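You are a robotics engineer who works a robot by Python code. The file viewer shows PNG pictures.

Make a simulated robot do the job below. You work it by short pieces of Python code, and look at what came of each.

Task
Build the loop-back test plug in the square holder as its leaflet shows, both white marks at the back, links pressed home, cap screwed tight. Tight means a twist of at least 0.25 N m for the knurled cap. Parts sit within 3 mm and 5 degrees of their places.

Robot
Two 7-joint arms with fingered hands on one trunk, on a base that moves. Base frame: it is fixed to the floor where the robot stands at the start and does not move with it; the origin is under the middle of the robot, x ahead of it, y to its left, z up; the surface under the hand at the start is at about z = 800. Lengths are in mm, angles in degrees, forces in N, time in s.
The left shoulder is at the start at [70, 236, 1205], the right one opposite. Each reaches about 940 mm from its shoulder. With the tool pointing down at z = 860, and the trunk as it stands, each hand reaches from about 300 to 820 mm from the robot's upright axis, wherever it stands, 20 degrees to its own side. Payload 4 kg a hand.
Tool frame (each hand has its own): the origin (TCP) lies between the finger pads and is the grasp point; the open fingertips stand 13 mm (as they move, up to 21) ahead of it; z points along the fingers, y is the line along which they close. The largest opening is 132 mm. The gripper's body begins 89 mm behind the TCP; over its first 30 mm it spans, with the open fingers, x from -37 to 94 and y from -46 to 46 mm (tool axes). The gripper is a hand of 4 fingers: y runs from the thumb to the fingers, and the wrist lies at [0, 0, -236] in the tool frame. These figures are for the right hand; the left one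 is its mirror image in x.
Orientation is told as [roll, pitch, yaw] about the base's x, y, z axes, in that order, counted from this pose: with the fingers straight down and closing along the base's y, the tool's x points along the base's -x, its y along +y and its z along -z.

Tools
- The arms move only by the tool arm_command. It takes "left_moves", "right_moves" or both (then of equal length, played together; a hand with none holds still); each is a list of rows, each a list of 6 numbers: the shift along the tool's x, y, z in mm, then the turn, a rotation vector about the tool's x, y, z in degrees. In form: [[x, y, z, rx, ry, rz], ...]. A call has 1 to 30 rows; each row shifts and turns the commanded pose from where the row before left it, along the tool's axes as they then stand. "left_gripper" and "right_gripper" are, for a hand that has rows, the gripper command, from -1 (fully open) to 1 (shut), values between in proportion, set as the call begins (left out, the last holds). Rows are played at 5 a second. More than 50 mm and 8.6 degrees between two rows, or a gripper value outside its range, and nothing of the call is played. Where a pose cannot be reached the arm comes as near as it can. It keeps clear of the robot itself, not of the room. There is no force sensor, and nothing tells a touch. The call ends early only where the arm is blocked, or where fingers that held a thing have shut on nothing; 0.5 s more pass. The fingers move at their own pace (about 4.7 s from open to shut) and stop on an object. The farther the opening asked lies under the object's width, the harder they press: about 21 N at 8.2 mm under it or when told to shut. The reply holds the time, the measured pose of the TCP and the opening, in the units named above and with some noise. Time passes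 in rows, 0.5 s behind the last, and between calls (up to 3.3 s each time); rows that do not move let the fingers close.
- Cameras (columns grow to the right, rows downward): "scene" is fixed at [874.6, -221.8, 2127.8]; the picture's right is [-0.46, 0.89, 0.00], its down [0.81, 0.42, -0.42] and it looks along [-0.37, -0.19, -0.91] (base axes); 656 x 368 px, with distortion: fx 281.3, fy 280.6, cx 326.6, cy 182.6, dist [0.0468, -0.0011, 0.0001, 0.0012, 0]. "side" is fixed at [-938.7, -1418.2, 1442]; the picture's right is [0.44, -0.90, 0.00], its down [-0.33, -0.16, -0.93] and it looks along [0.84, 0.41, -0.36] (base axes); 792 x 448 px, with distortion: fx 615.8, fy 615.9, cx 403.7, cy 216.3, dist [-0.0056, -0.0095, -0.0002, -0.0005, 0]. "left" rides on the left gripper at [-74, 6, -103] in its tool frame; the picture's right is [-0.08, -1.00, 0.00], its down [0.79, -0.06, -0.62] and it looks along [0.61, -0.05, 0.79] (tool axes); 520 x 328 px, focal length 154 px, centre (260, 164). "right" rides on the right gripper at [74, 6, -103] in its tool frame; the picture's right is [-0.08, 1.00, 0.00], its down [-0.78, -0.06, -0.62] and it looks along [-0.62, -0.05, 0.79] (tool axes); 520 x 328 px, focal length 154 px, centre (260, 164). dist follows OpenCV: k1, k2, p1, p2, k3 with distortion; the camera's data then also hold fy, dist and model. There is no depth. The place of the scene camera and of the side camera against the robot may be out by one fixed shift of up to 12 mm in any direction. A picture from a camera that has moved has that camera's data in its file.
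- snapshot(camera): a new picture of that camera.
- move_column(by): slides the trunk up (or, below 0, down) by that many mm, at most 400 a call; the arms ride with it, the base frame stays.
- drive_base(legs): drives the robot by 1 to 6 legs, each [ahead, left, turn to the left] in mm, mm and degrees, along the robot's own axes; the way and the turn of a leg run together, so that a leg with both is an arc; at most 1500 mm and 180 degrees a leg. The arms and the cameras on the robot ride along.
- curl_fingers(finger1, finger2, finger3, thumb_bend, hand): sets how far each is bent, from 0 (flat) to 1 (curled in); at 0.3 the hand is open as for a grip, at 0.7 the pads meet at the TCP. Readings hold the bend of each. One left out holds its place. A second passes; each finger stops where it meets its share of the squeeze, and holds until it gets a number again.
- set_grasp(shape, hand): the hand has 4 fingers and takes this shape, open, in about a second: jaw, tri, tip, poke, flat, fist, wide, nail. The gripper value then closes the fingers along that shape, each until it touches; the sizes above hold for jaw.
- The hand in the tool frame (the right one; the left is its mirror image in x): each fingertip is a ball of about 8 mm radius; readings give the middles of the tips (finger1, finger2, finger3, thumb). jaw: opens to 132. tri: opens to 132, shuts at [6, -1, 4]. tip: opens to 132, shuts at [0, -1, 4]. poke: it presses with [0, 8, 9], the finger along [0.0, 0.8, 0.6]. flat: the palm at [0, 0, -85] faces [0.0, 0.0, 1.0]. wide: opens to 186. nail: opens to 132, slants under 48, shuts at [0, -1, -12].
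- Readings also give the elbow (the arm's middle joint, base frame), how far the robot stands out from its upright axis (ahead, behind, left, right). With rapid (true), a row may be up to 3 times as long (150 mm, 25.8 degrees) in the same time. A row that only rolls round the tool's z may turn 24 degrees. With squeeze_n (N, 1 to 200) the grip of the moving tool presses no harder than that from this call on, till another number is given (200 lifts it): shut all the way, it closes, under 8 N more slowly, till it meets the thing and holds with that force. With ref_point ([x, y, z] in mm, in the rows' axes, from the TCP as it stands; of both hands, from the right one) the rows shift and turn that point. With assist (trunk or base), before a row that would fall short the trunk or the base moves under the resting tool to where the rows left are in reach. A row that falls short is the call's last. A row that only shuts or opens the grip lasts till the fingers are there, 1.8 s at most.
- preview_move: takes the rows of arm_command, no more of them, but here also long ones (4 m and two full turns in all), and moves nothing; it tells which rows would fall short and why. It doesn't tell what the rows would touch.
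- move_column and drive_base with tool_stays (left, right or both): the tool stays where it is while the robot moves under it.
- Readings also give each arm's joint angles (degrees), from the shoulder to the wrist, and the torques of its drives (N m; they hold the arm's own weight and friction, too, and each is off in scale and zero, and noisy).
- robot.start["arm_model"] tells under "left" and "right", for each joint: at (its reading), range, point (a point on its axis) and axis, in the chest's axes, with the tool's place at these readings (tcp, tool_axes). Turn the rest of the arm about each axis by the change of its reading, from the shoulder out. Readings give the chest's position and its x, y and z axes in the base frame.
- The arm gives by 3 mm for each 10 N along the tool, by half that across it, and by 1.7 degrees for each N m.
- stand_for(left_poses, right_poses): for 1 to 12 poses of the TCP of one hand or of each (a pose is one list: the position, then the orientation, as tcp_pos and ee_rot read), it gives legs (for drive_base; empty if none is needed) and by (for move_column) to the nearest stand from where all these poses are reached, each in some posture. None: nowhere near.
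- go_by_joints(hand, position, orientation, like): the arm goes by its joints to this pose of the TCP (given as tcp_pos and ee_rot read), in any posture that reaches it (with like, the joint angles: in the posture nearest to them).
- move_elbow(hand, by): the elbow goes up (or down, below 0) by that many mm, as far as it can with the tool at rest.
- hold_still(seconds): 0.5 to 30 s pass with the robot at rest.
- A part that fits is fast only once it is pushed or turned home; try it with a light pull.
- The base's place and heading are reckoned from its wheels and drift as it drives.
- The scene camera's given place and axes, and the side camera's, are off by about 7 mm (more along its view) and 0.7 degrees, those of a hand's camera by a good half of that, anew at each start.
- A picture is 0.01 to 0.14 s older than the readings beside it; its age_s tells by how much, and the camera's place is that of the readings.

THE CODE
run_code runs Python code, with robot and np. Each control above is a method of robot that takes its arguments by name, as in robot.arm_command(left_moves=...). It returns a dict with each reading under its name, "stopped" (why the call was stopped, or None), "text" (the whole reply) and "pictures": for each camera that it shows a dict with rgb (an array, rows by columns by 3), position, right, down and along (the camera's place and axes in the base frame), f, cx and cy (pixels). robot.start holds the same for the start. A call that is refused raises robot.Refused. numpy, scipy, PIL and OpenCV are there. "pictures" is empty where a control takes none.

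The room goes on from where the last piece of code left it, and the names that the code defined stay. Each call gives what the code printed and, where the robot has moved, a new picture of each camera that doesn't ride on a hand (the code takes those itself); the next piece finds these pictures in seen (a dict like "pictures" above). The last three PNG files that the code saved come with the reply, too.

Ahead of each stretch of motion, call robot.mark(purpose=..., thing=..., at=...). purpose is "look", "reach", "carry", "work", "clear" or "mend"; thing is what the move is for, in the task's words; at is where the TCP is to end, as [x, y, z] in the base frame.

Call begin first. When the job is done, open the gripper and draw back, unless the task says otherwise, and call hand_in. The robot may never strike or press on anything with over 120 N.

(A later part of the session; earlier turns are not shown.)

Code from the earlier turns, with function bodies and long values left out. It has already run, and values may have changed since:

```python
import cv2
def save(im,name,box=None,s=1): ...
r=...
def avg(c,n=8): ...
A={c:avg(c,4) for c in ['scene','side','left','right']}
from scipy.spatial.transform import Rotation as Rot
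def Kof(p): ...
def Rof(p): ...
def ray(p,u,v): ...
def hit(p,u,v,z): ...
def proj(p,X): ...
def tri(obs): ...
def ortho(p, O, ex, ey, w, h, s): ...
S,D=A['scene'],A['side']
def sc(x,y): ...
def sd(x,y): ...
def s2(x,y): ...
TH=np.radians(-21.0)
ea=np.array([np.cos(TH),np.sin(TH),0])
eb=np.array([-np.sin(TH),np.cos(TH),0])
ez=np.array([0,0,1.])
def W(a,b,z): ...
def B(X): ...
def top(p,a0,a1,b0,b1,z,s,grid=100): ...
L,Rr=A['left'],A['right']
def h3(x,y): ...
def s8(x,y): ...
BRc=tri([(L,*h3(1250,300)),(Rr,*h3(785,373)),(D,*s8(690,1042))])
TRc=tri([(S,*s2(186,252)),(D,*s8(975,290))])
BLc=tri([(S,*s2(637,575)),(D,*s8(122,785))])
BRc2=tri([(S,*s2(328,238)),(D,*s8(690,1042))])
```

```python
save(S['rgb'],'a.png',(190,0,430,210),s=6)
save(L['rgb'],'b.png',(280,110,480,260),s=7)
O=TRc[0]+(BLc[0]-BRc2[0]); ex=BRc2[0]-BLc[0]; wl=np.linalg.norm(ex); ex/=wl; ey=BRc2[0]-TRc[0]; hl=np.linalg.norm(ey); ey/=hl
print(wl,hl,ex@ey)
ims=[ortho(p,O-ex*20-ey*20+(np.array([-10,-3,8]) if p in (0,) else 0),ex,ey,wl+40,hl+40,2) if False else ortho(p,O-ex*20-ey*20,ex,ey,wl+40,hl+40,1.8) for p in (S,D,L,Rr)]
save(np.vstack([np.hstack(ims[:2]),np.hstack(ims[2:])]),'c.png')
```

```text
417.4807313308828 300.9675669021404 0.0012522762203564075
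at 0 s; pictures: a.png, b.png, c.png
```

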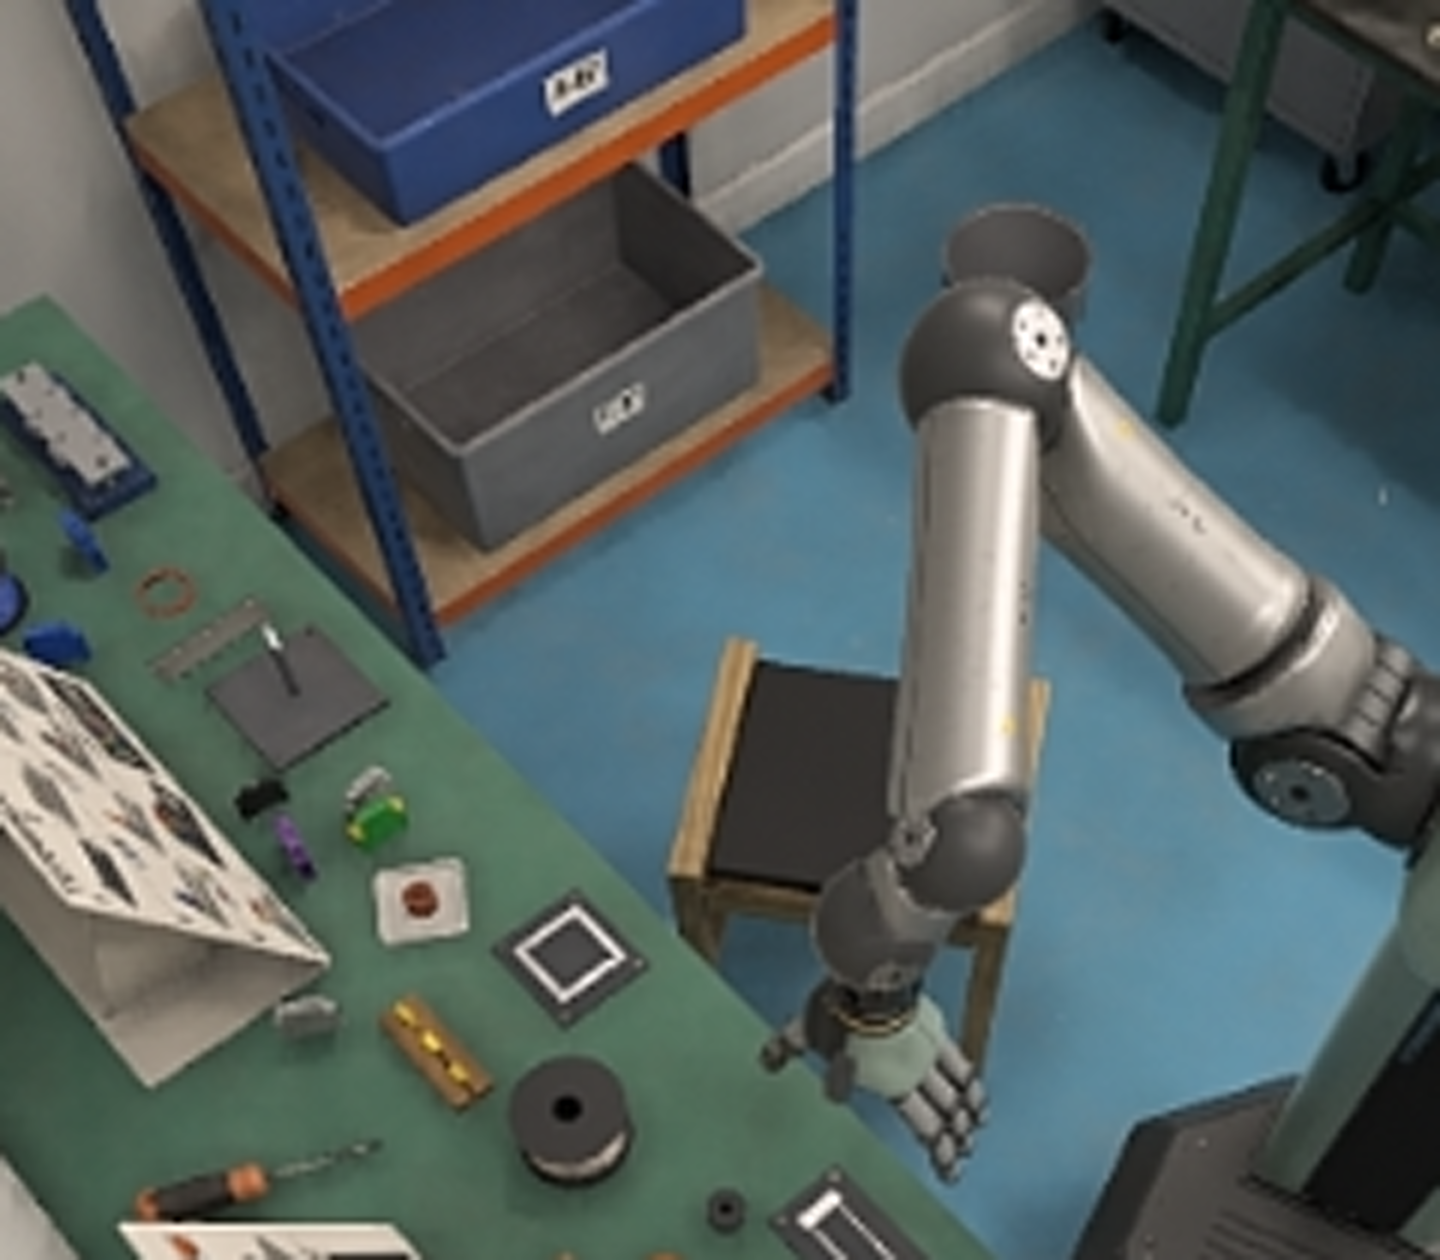

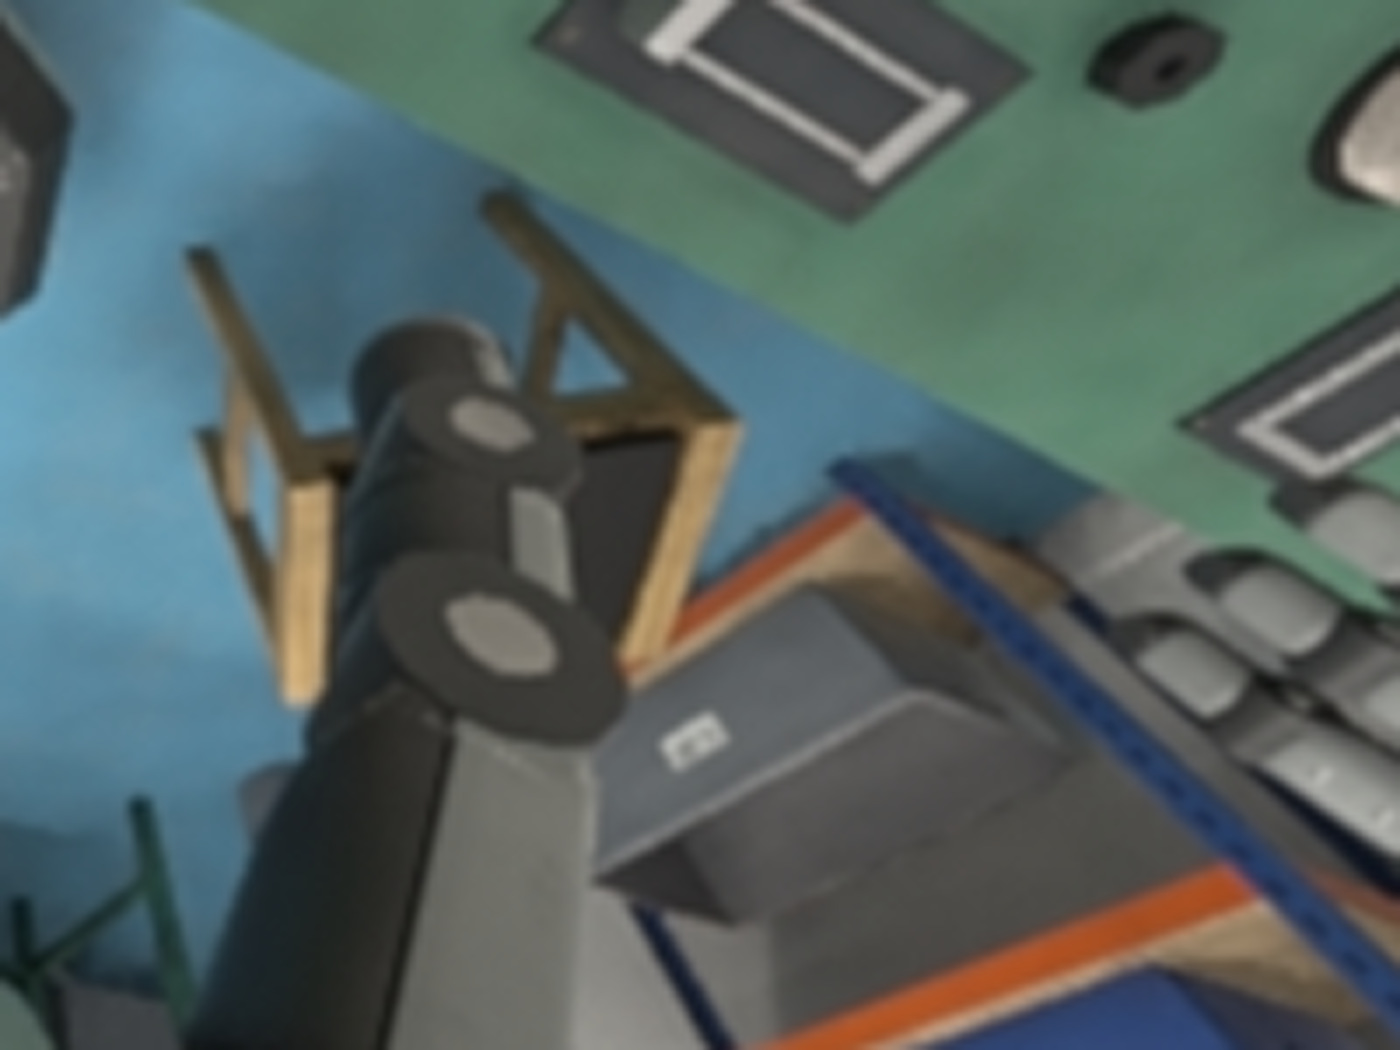

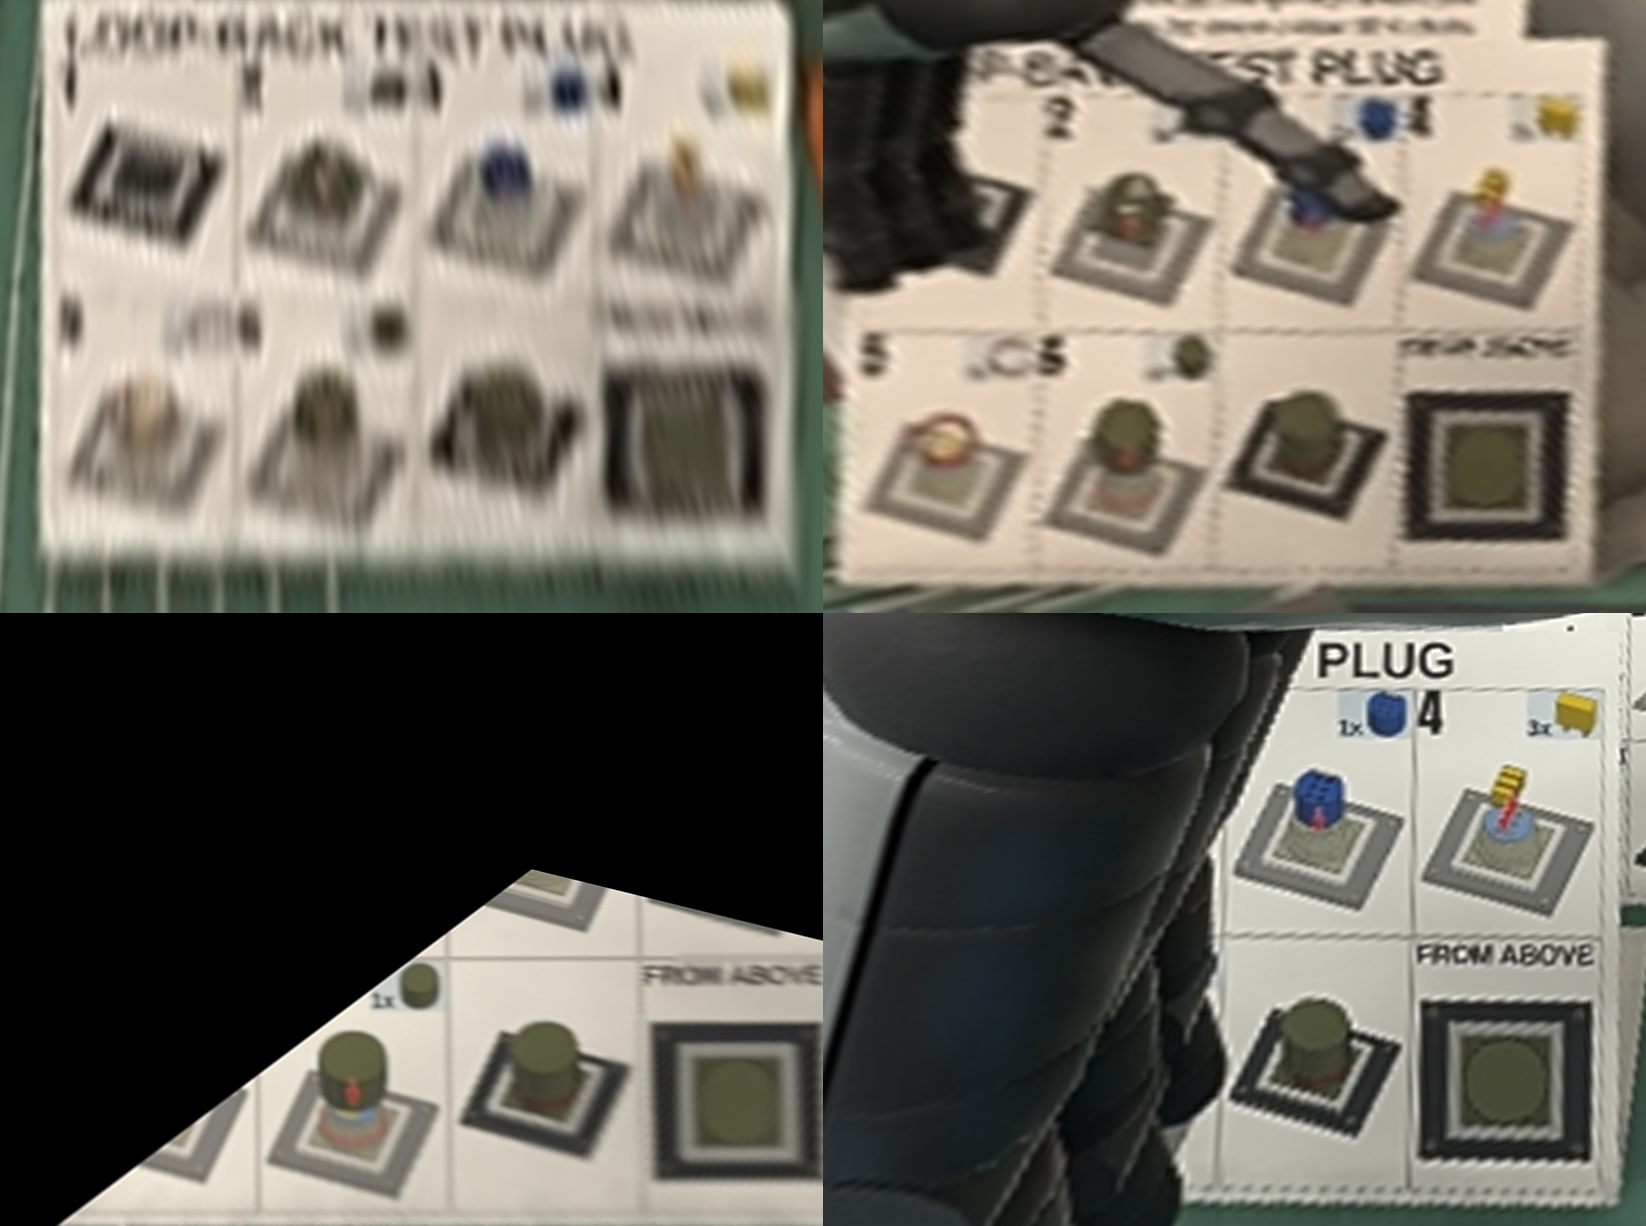

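```python
def sa(x,y): return (190+(x+.5)/6-.5,(y+.5)/6-.5)
def lb(x,y): return (280+(x+.5)/7-.5,110+(y+.5)/7-.5)
for n,a,b in [('stool top near bench',(667,877),(745,420)),('stool top2',(1012,925),(282,478)),('stool top3',(1050,682),(283,705)),('shelf foot',(440,660),(830,465)),('rear leg',(1170,425),(140,797))]:
    X,e=tri([(S,*sa(*a)),(L,*lb(*b))]);print(n,B(X),e)
for n,a in [('t1',(667,877)),('t2',(1012,925)),('t3',(1050,682)),('t4',(728,637))]:
    print(n,B(hit(S,*sa(*a),455)))
for n,b in [('f1',(495,195)),('f2',(195,250)),('f3',(203,435))]:
    print(n,B(hit(L,*lb(*b),0)))
for n,a in [('shelf f1',(440,660)),('shelf f2',(845,400)),('shelf back',(280,520)),('rearleg',(1170,425)),('bucket',(1020,350))]:
    print(n,B(hit(S,*sa(*a),0)))
for n,u in [('leg1',(216,353)),('leg1b',(308,314)),('leg2b',(484,432)),]:
    print(n,B(hit(D,*u,0)))
# middle front leg: intersect with a=500 plane
def hita(p,u,v,a):
    w=ray(p,u,v); return p['position']+w*(a-p['position']@ea)/(w@ea)
print(B(hita(D,377,300,510)),B(hita(D,379,440,510)))
print('rear table',[B(hit(S,u,v,800)) for u,v in [(408,0),(655,150)]])
save(D['rgb'],'a.png',s=2)
save(S['rgb'],'b.png',(355,290,425,345),s=16)
save(S['rgb'],'c.png',(155,50,225,105),s=16)
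```

```text
stool top near bench [ 314.55 -802.29  467.92] [13.025023827935723, 13.025023827935962]
stool top2 [  56.23 -496.34  443.67] [7.520095626467802, 7.520095626467728]
stool top3 [-201.86 -696.01  478.56] [9.689478108307723, 9.689478108307748]
shelf foot [  173.89 -1584.99    24.79] [13.155209709694615, 13.155209709694669]
rear leg [ -989.21 -1140.84    59.2 ] [6.540816503210009, 6.540816503210308]
t1 [ 323.87 -806.3   455.  ]
t2 [  69.98 -492.96  455.  ]
t3 [-207.   -709.83  455.  ]
t4 [   42.87 -1026.98   455.  ]
f1 [ 278.43 -816.77    0.  ]
f2 [  49.49 -522.8     0.  ]
f3 [-209.1  -726.54    0.  ]
shelf f1 [  179.4  -1600.74     0.  ]
shelf f2 [ -667.35 -1588.88     0.  ]
shelf back [  204.12 -2003.35     0.  ]
rearleg [-1036.06 -1178.99     0.  ]
bucket [ -970.34 -1472.89     0.  ]
leg1 [527.95 442.23   0.  ]
leg1b [985.42 446.58   0.  ]
leg2b [ 974.06 -612.81    0.  ]
[ 510.   -613.44  684.06] [ 510.   -611.32  242.14]
rear table [array([ -923.93, -1052.44,   800.  ]), array([-908.18,  637.48,  800.  ])]
at 0 s; pictures: a.png, b.png, c.png
```

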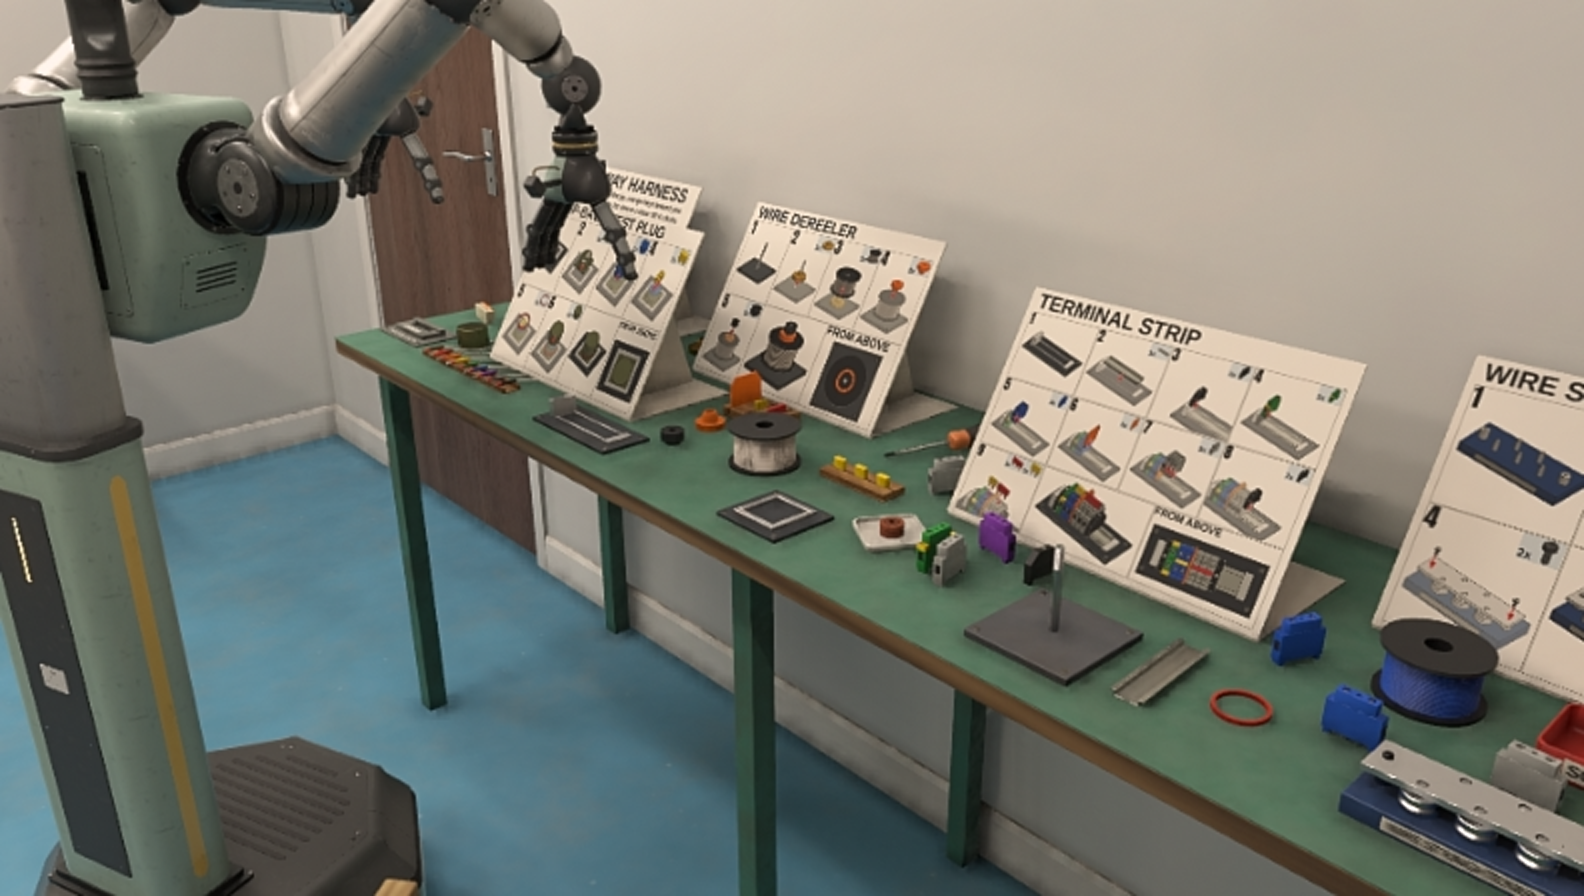

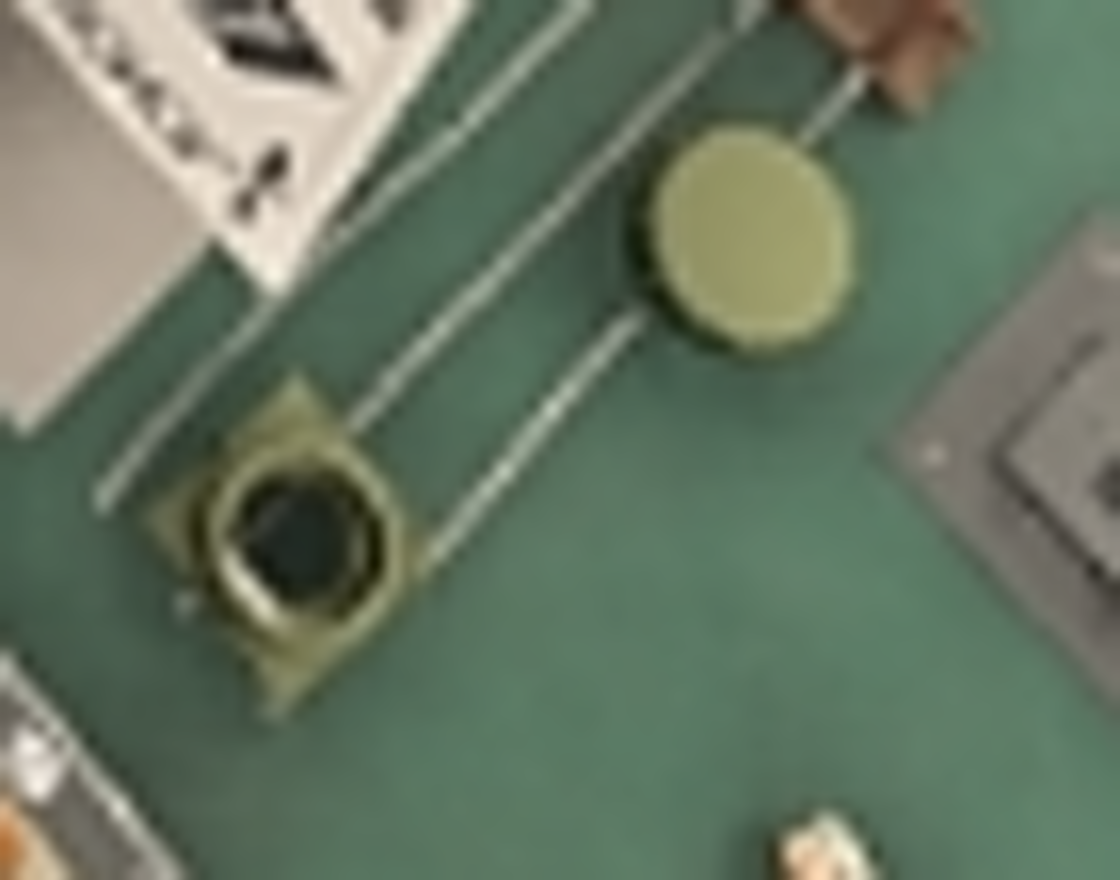

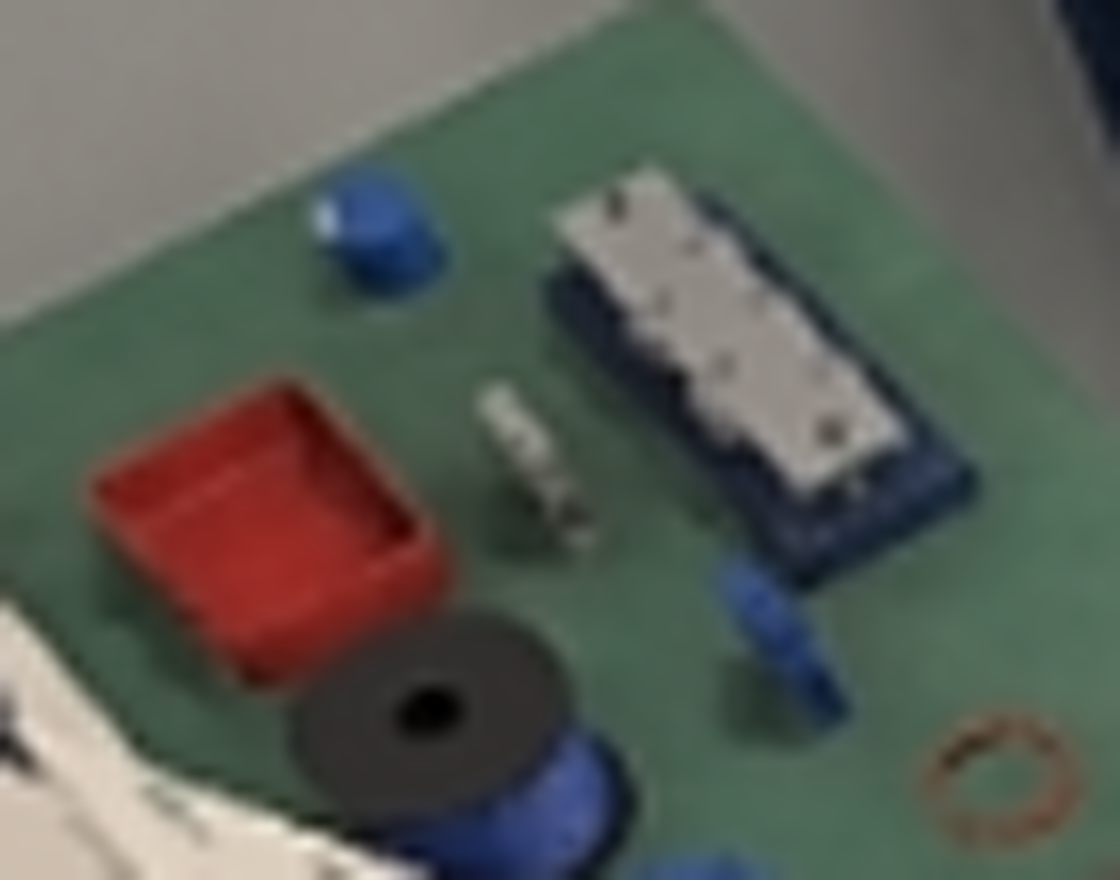

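```python
AM=robot.start['arm_model']
R0=np.diag([-1.,1,-1])
def Rtool(rpy): return Rot.from_euler('xyz',rpy,degrees=True).as_matrix()@R0
def rpy_of(R): return Rot.from_matrix(R@R0).as_euler('xyz',degrees=True)
def fk(hand,q):
    m=AM[hand]; Rm=np.eye(3); t=np.zeros(3); pts=[]
    for i in range(7):
        p=np.array(m['point'][i]); ax=np.array(m['axis'][i]); ax=ax/np.linalg.norm(ax)
        pts.append(Rm@p+t)
        Ri=cv2.Rodrigues(ax*np.radians(q[i]-m['at'][i]))[0]
        t=Rm@(p-Ri@p)+t; Rm=Rm@Ri
    return Rm@np.array(m['tcp'])+t, Rm@np.array(m['tool_axes']).T, np.array(pts)
for e in [2,10,20,30,40,50,60,90,120,144]:
    q=list(AM['right']['at']); q[3]=e
    p,Rm,pts=fk('right',q); print(e,np.linalg.norm(pts[5]-pts[1]))
print(fk('right',[0,0,0,0,0,0,0])); print(fk('left',[0,0,0,0,0,0,0]))
def pose(a,b,z,yaw): return list(W(a,b,z))+[0,0,yaw-21]
for n,kw in [('insert R',dict(right_poses=[pose(630,-1565,820,0)])),('insert L',dict(left_poses=[pose(630,-1565,820,0)])),('ring L',dict(left_poses=[pose(595,-1210,810,0)])),('holder R',dict(right_poses=[pose(555,-618,830,0)])),('holder L',dict(left_poses=[pose(555,-618,830,90)])),('shell L',dict(left_poses=[pose(775,258,825,90)]))]:
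    try: print(n,robot.stand_for(**kw))
    except Exception as e: print(n,e)
save(ortho(S,[450,450,150],[0,-1,0],[-1,0,0],900,900,1),'a.png')
save(ortho(L,[450,450,150],[0,-1,0],[-1,0,0],900,900,1),'b.png')
```

```text
2 664.4470564476771
10 666.406282225316
20 664.355689486434
30 657.3225681688078
40 645.3628453677504
50 628.5718700674889
60 607.0840817798502
90 516.3638281385558
120 391.948673660987
144 275.1242333453548
(array([  69.16, -235.19, -941.67]), array([[ 0.,  1.,  0.],
       [ 1., -0., -0.],
       [-0.,  0., -1.]]), array([[  66.5 , -160.3 ,    0.7 ],
       [  66.5 , -233.6 ,    0.8 ],
       [  66.83, -233.86, -103.42],
       [  98.83, -234.19, -346.53],
       [  68.24, -234.65, -626.84],
       [  68.46, -234.8 , -705.36],
       [  68.67, -234.85, -760.36]]))
(array([  69.2 ,  235.83, -942.31]), array([[ 0.,  1.,  0.],
       [ 1.,  0., -0.],
       [-0.,  0., -1.]]), array([[  66.5 ,  164.2 ,    0.2 ],
       [  66.51,  237.4 ,    0.07],
       [  66.83,  237.22, -104.1 ],
       [  98.88,  236.77, -347.19],
       [  68.3 ,  236.37, -627.44],
       [  68.49,  236.24, -706.01],
       [  68.71,  236.14, -761.01]]))
insert R {'stopped': None, 'text': 'legs: [[0.0, -1200.0, 0.0]]\nby: 0.0', 'legs': [[0.0, -1200.0, 0.0]], 'by': 0.0, 'pictures': {}}
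insert L {'stopped': None, 'text': 'legs: None\nby: None', 'legs': None, 'by': None, 'pictures': {}}
ring L {'stopped': None, 'text': 'legs: [[0.0, -1200.0, 0.0]]\nby: 100.0', 'legs': [[0.0, -1200.0, 0.0]], 'by': 100.0, 'pictures': {}}
holder R {'stopped': None, 'text': 'legs: [[0.0, -75.0, 0.0]]\nby: 0.0', 'legs': [[0.0, -75.0, 0.0]], 'by': 0.0, 'pictures': {}}
holder L {'stopped': None, 'text': 'legs: [[150.0, -300.0, 0.0], [0.0, 0.0, -60.0]]\nby: 0.0', 'legs': [[150.0, -300.0, 0.0], [0.0, 0.0, -60.0]], 'by': 0.0, 'pictures': {}}
shell L {'stopped': None, 'text': 'legs: [[225.0, -150.0, 0.0]]\nby: 0.0', 'legs': [[225.0, -150.0, 0.0]], 'by': 0.0, 'pictures': {}}
at 0 s; pictures: scene, side, a.png, b.png
```

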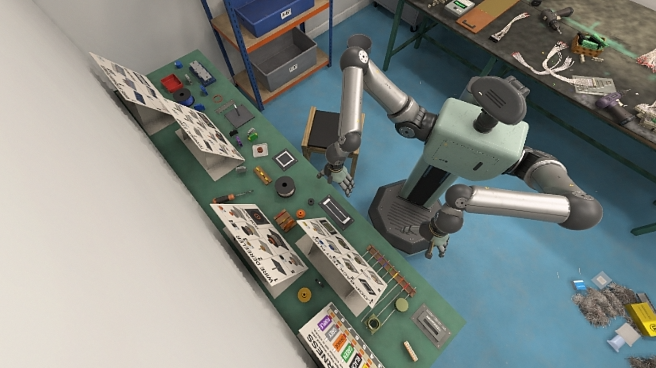

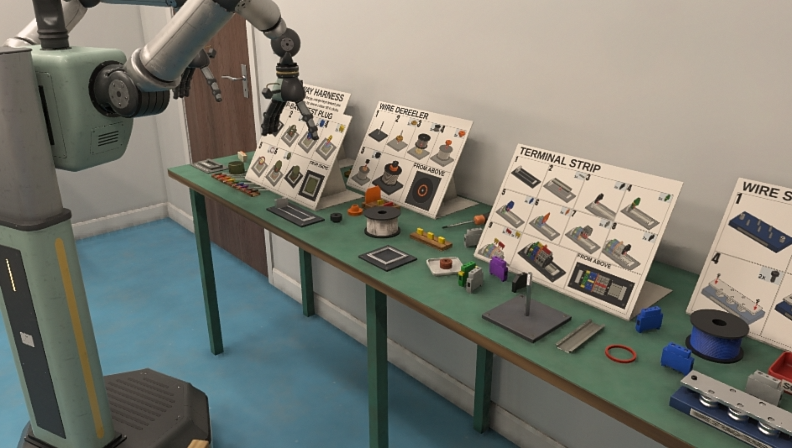

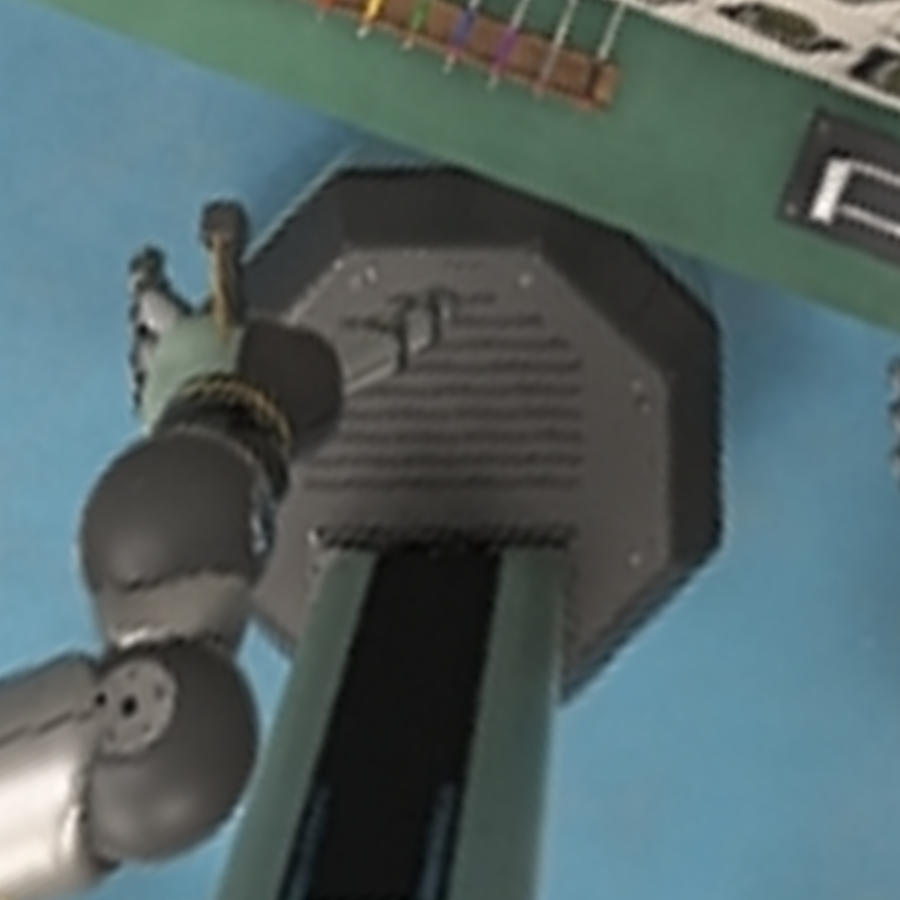

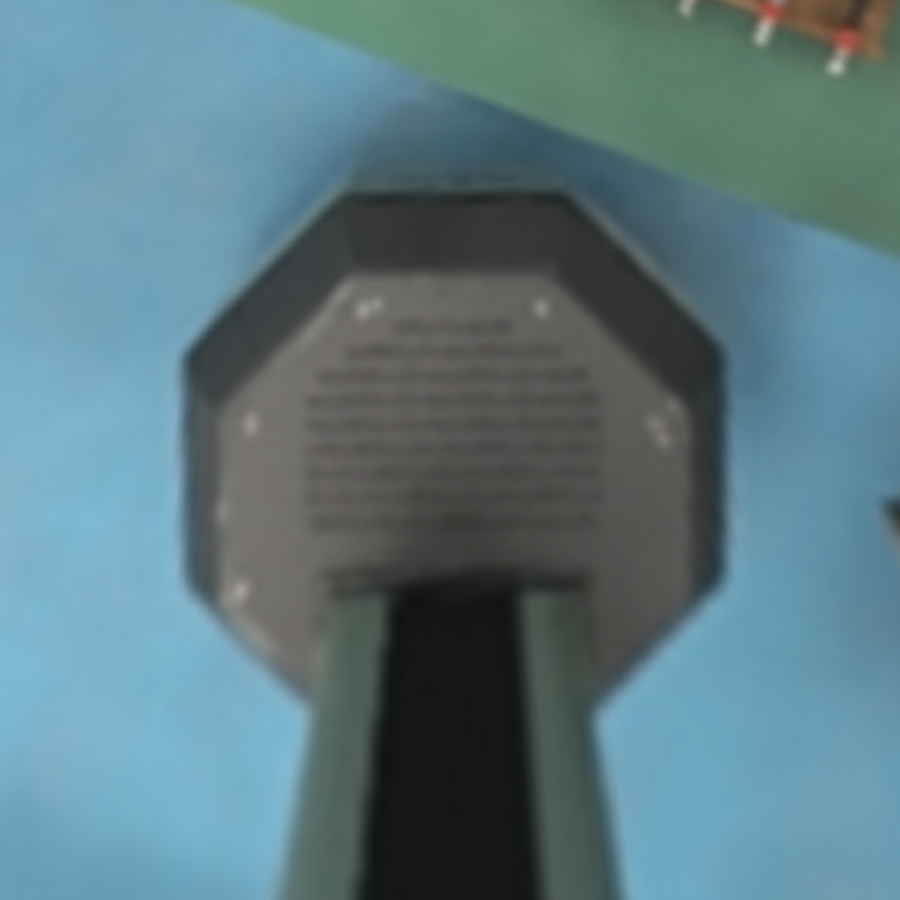

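```python
from scipy.spatial.transform import Slerp
ST=dict(robot.start); LOG=[]; CMD={}
def upd(r):
    global ST
    if 'time' in r: ST=r; LOG.append({k:v for k,v in r.items() if k!='pictures'})
    if r.get('stopped'): print('STOPPED:',r['stopped'])
    return r
def meas(h): return np.array(ST[h+'_tcp_pos'],float),Rtool(ST[h+'_ee_rot'])
def sync(h=None):
    for k in ([h] if h else ['left','right']): CMD[k]=meas(k)
sync()
def show(h):
    print(h,'t',ST['time'],'bench',B(np.array(ST[h+'_tcp_pos'])),'rot',ST[h+'_ee_rot'],'gap',ST[h+'_finger_gap'],'\n  q',ST[h+'_joint angles'],'tau',ST[h+'_joint torques'],'\n  elbow',B(np.array(ST[h+'_elbow'])),'chest',B(np.array(ST['chest position'])),'tips',np.array(ST[h+'_fingertips']).tolist())
def showbase():
    x,y,hd=ST['robot x, y, heading']; print('base',B(np.array([x,y,0]))[:2],'heading(bench)',hd+21,'stands out',ST['stands out'],'trunk',ST['trunk travel left (down, up)'])
def legs_to(targets):
    x,y,hd=ST['robot x, y, heading']; p=np.array([x,y]); legs=[]
    for a,b,h in targets:
        q=W(a,b,0)[:2]; h=h-21; th=np.radians(h-hd); c,s=np.cos(np.radians(hd)),np.sin(np.radians(hd))
        d=np.array([[c,s],[-s,c]])@(q-p)
        if abs(th)>1e-6:
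            V=np.array([[np.sin(th),-(1-np.cos(th))],[1-np.cos(th),np.sin(th)]])/th; d=np.linalg.solve(V,d)
        legs.append([float(d[0]),float(d[1]),float(h-hd)]); p=q; hd=h
    return legs
def drive(targets,**kw):
    r=upd(robot.drive_base(legs=legs_to(targets),**kw)); sync(); showbase(); return r
def Rb(yaw): return Rtool([0,0,yaw-21])
def rows_from(poses):
    rows=[]
    for (p0,Ra),(p1,Rb_) in zip(poses[:-1],poses[1:]):
        rows.append([float(v) for v in np.r_[Ra.T@(p1-p0),Rot.from_matrix(Ra.T@Rb_).as_rotvec(degrees=True)]])
    return rows
def path(h,wps,step=35,rstep=7,n=None,smooth=0,ease=True):
    # wps: list of (pos,R); corners rounded by 'smooth' (mm)
    P_=[CMD[h]]+[(np.array(p,float),R) for p,R in wps]
    cost=[max(np.linalg.norm(b[0]-a[0])/step,Rot.from_matrix(a[1].T@b[1]).magnitude()*57.2958/rstep,1e-3) for a,b in zip(P_[:-1],P_[1:])]
    T=np.r_[0,np.cumsum(cost)]
    if n is None: n=max(1,int(np.ceil(T[-1])))
    u=np.linspace(0,1,n+1)
    if ease and n>=4: u=u-0.2*np.sin(2*np.pi*u)/(2*np.pi)
    t=np.clip(u*T[-1],0,T[-1]); PP=np.array([p for p,_ in P_])
    f=lambda tt: np.array([np.interp(tt,T,PP[:,k]) for k in range(3)]).T
    pos=[]
    for tt in t:
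        w=min(smooth/step,tt,T[-1]-tt); pos.append(f(np.linspace(tt-w,tt+w,21)).mean(0))
    Rs=Slerp(T,Rot.from_matrix([R for _,R in P_]))(t).as_matrix()
    return list(zip(pos,Rs))
def prev(h,wps,**kw):
    rows=rows_from(path(h,wps,**kw)); r=robot.preview_move(**{h+'_moves':rows}); print(len(rows),r['text']); return r
def go(h,wps,grip=None,squeeze=None,hold=0,**kw):
    ps=path(h,wps,**kw); rows=rows_from(ps)+[[0.]*6]*hold
    a={h+'_moves':rows}
    if grip is not None: a[h+'_gripper']=float(grip)
    if squeeze is not None: a['squeeze_n']=squeeze
    r=upd(robot.arm_command(**a)); CMD[h]=ps[-1]
    p,R=meas(h); print('err',B(p-CMD[h][0]),Rot.from_matrix(R@CMD[h][1].T).as_rotvec(degrees=True))
    if r.get('stopped'): print(r['text']); sync(h)
    return r
def gv(mm): return 1-2*mm/132
robot.mark(purpose='reach',thing='plug shell',at=[float(v) for v in W(775,258,822)])
r=drive([(200,10,10)]); print(r['text']); show('left'); show('right')
prev('left',[(W(740,300,1112),Rb(80)),(W(765,290,1000),Rb(90)),(W(772,258,822),Rb(90))])
print(r['pictures'].keys())
V1={c:avg(c,3) for c in ['left','right','side']}
save(V1['left']['rgb'],'l.png',s=3);save(V1['right']['rgb'],'r.png',s=3)
save(ortho(V1['side'],O-ex*20-ey*20,ex,ey,wl+40,hl+40,3),'c.png')
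```

```text
base [204.4   8.3] heading(bench) 10.2 stands out [585.0, 288.0, 306.0, 580.0] trunk [-684.0, 256.0]
time: 2.4
left_tcp_pos: [664.5, -178.5, 1111.6]
left_ee_rot: [0.0, 0.1, -11.0]
left_finger_gap: 131.6
left_shape: jaw
left_bend: [0.3, 0.3, 0.3, 0.3]
left_fingertips: [[-23.6, 74.7, 5.5], [-0.1, 74.6, 5.7], [23.1, 74.6, 5.2], [-0.1, -76.2, 4.4]]
left_joint angles: [129.4, 6.2, -103.1, 89.8, -82.0, 39.1, -98.2]
left_joint torques: [18.52, 2.96, 6.75, -6.57, 0.13, -0.08, -0.09]
left_elbow: [577.5, 105.5, 1421.1]
right_tcp_pos: [505.8, -556.3, 1057.5]
right_ee_rot: [0.1, 0.0, -10.9]
right_finger_gap: 132.0
right_shape: jaw
right_bend: [0.3, 0.3, 0.3, 0.3]
right_fingertips: [[23.0, 74.3, 4.8], [0.4, 73.3, 4.3], [-23.5, 74.2, 5.1], [0.1, -73.8, 3.9]]
right_joint angles: [-3.7, 131.5, 5.9, 121.2, -66.1, 34.9, 42.5]
right_joint torques: [7.81, 14.07, 4.48, -2.64, -0.11, 0.03, 0.09]
right_elbow: [213.6, -572.0, 1434.7]
trunk travel left (down, up): [-684.0, 256.0]
robot x, y, heading: [193.8, -65.5, -10.8]
stands out: [585.0, 288.0, 306.0, 580.0]
chest position: [195.9, -68.3, 1205.3]
chest axes: [[0.9815, -0.1913, -0.0029], [0.1913, 0.9815, 0.0016], [0.0025, -0.0021, 1.0]]
left t 2.4 bench [ 684.33   71.49 1111.6 ] rot [0.0, 0.1, -11.0] gap 131.6 
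  q [129.4, 6.2, -103.1, 89.8, -82.0, 39.1, -98.2] tau [18.52, 2.96, 6.75, -6.57, 0.13, -0.08, -0.09] 
  elbow [ 501.33  305.45 1421.1 ] chest [ 207.36    6.44 1205.3 ] tips [[-23.6, 74.7, 5.5], [-0.1, 74.6, 5.7], [23.1, 74.6, 5.2], [-0.1, -76.2, 4.4]]
right t 2.4 bench [ 671.57 -338.09 1057.5 ] rot [0.1, 0.0, -10.9] gap 132.0 
  q [-3.7, 131.5, 5.9, 121.2, -66.1, 34.9, 42.5] tau [7.81, 14.07, 4.48, -2.64, -0.11, 0.03, 0.09] 
  elbow [ 404.4  -457.46 1434.7 ] chest [ 207.36    6.44 1205.3 ] tips [[23.0, 74.3, 4.8], [0.4, 73.3, 4.3], [-23.5, 74.2, 5.1], [0.1, -73.8, 3.9]]
19 every row is in reach
left fingertips at the last pose, as now bent (base frame): [[752.0, 13.0, 818.0], [744.0, -8.0, 818.0], [736.0, -30.0, 818.0], [884.0, -62.0, 819.0]]
dict_keys([])
at 2 s; pictures: scene, side, l.png, r.png, c.png
```

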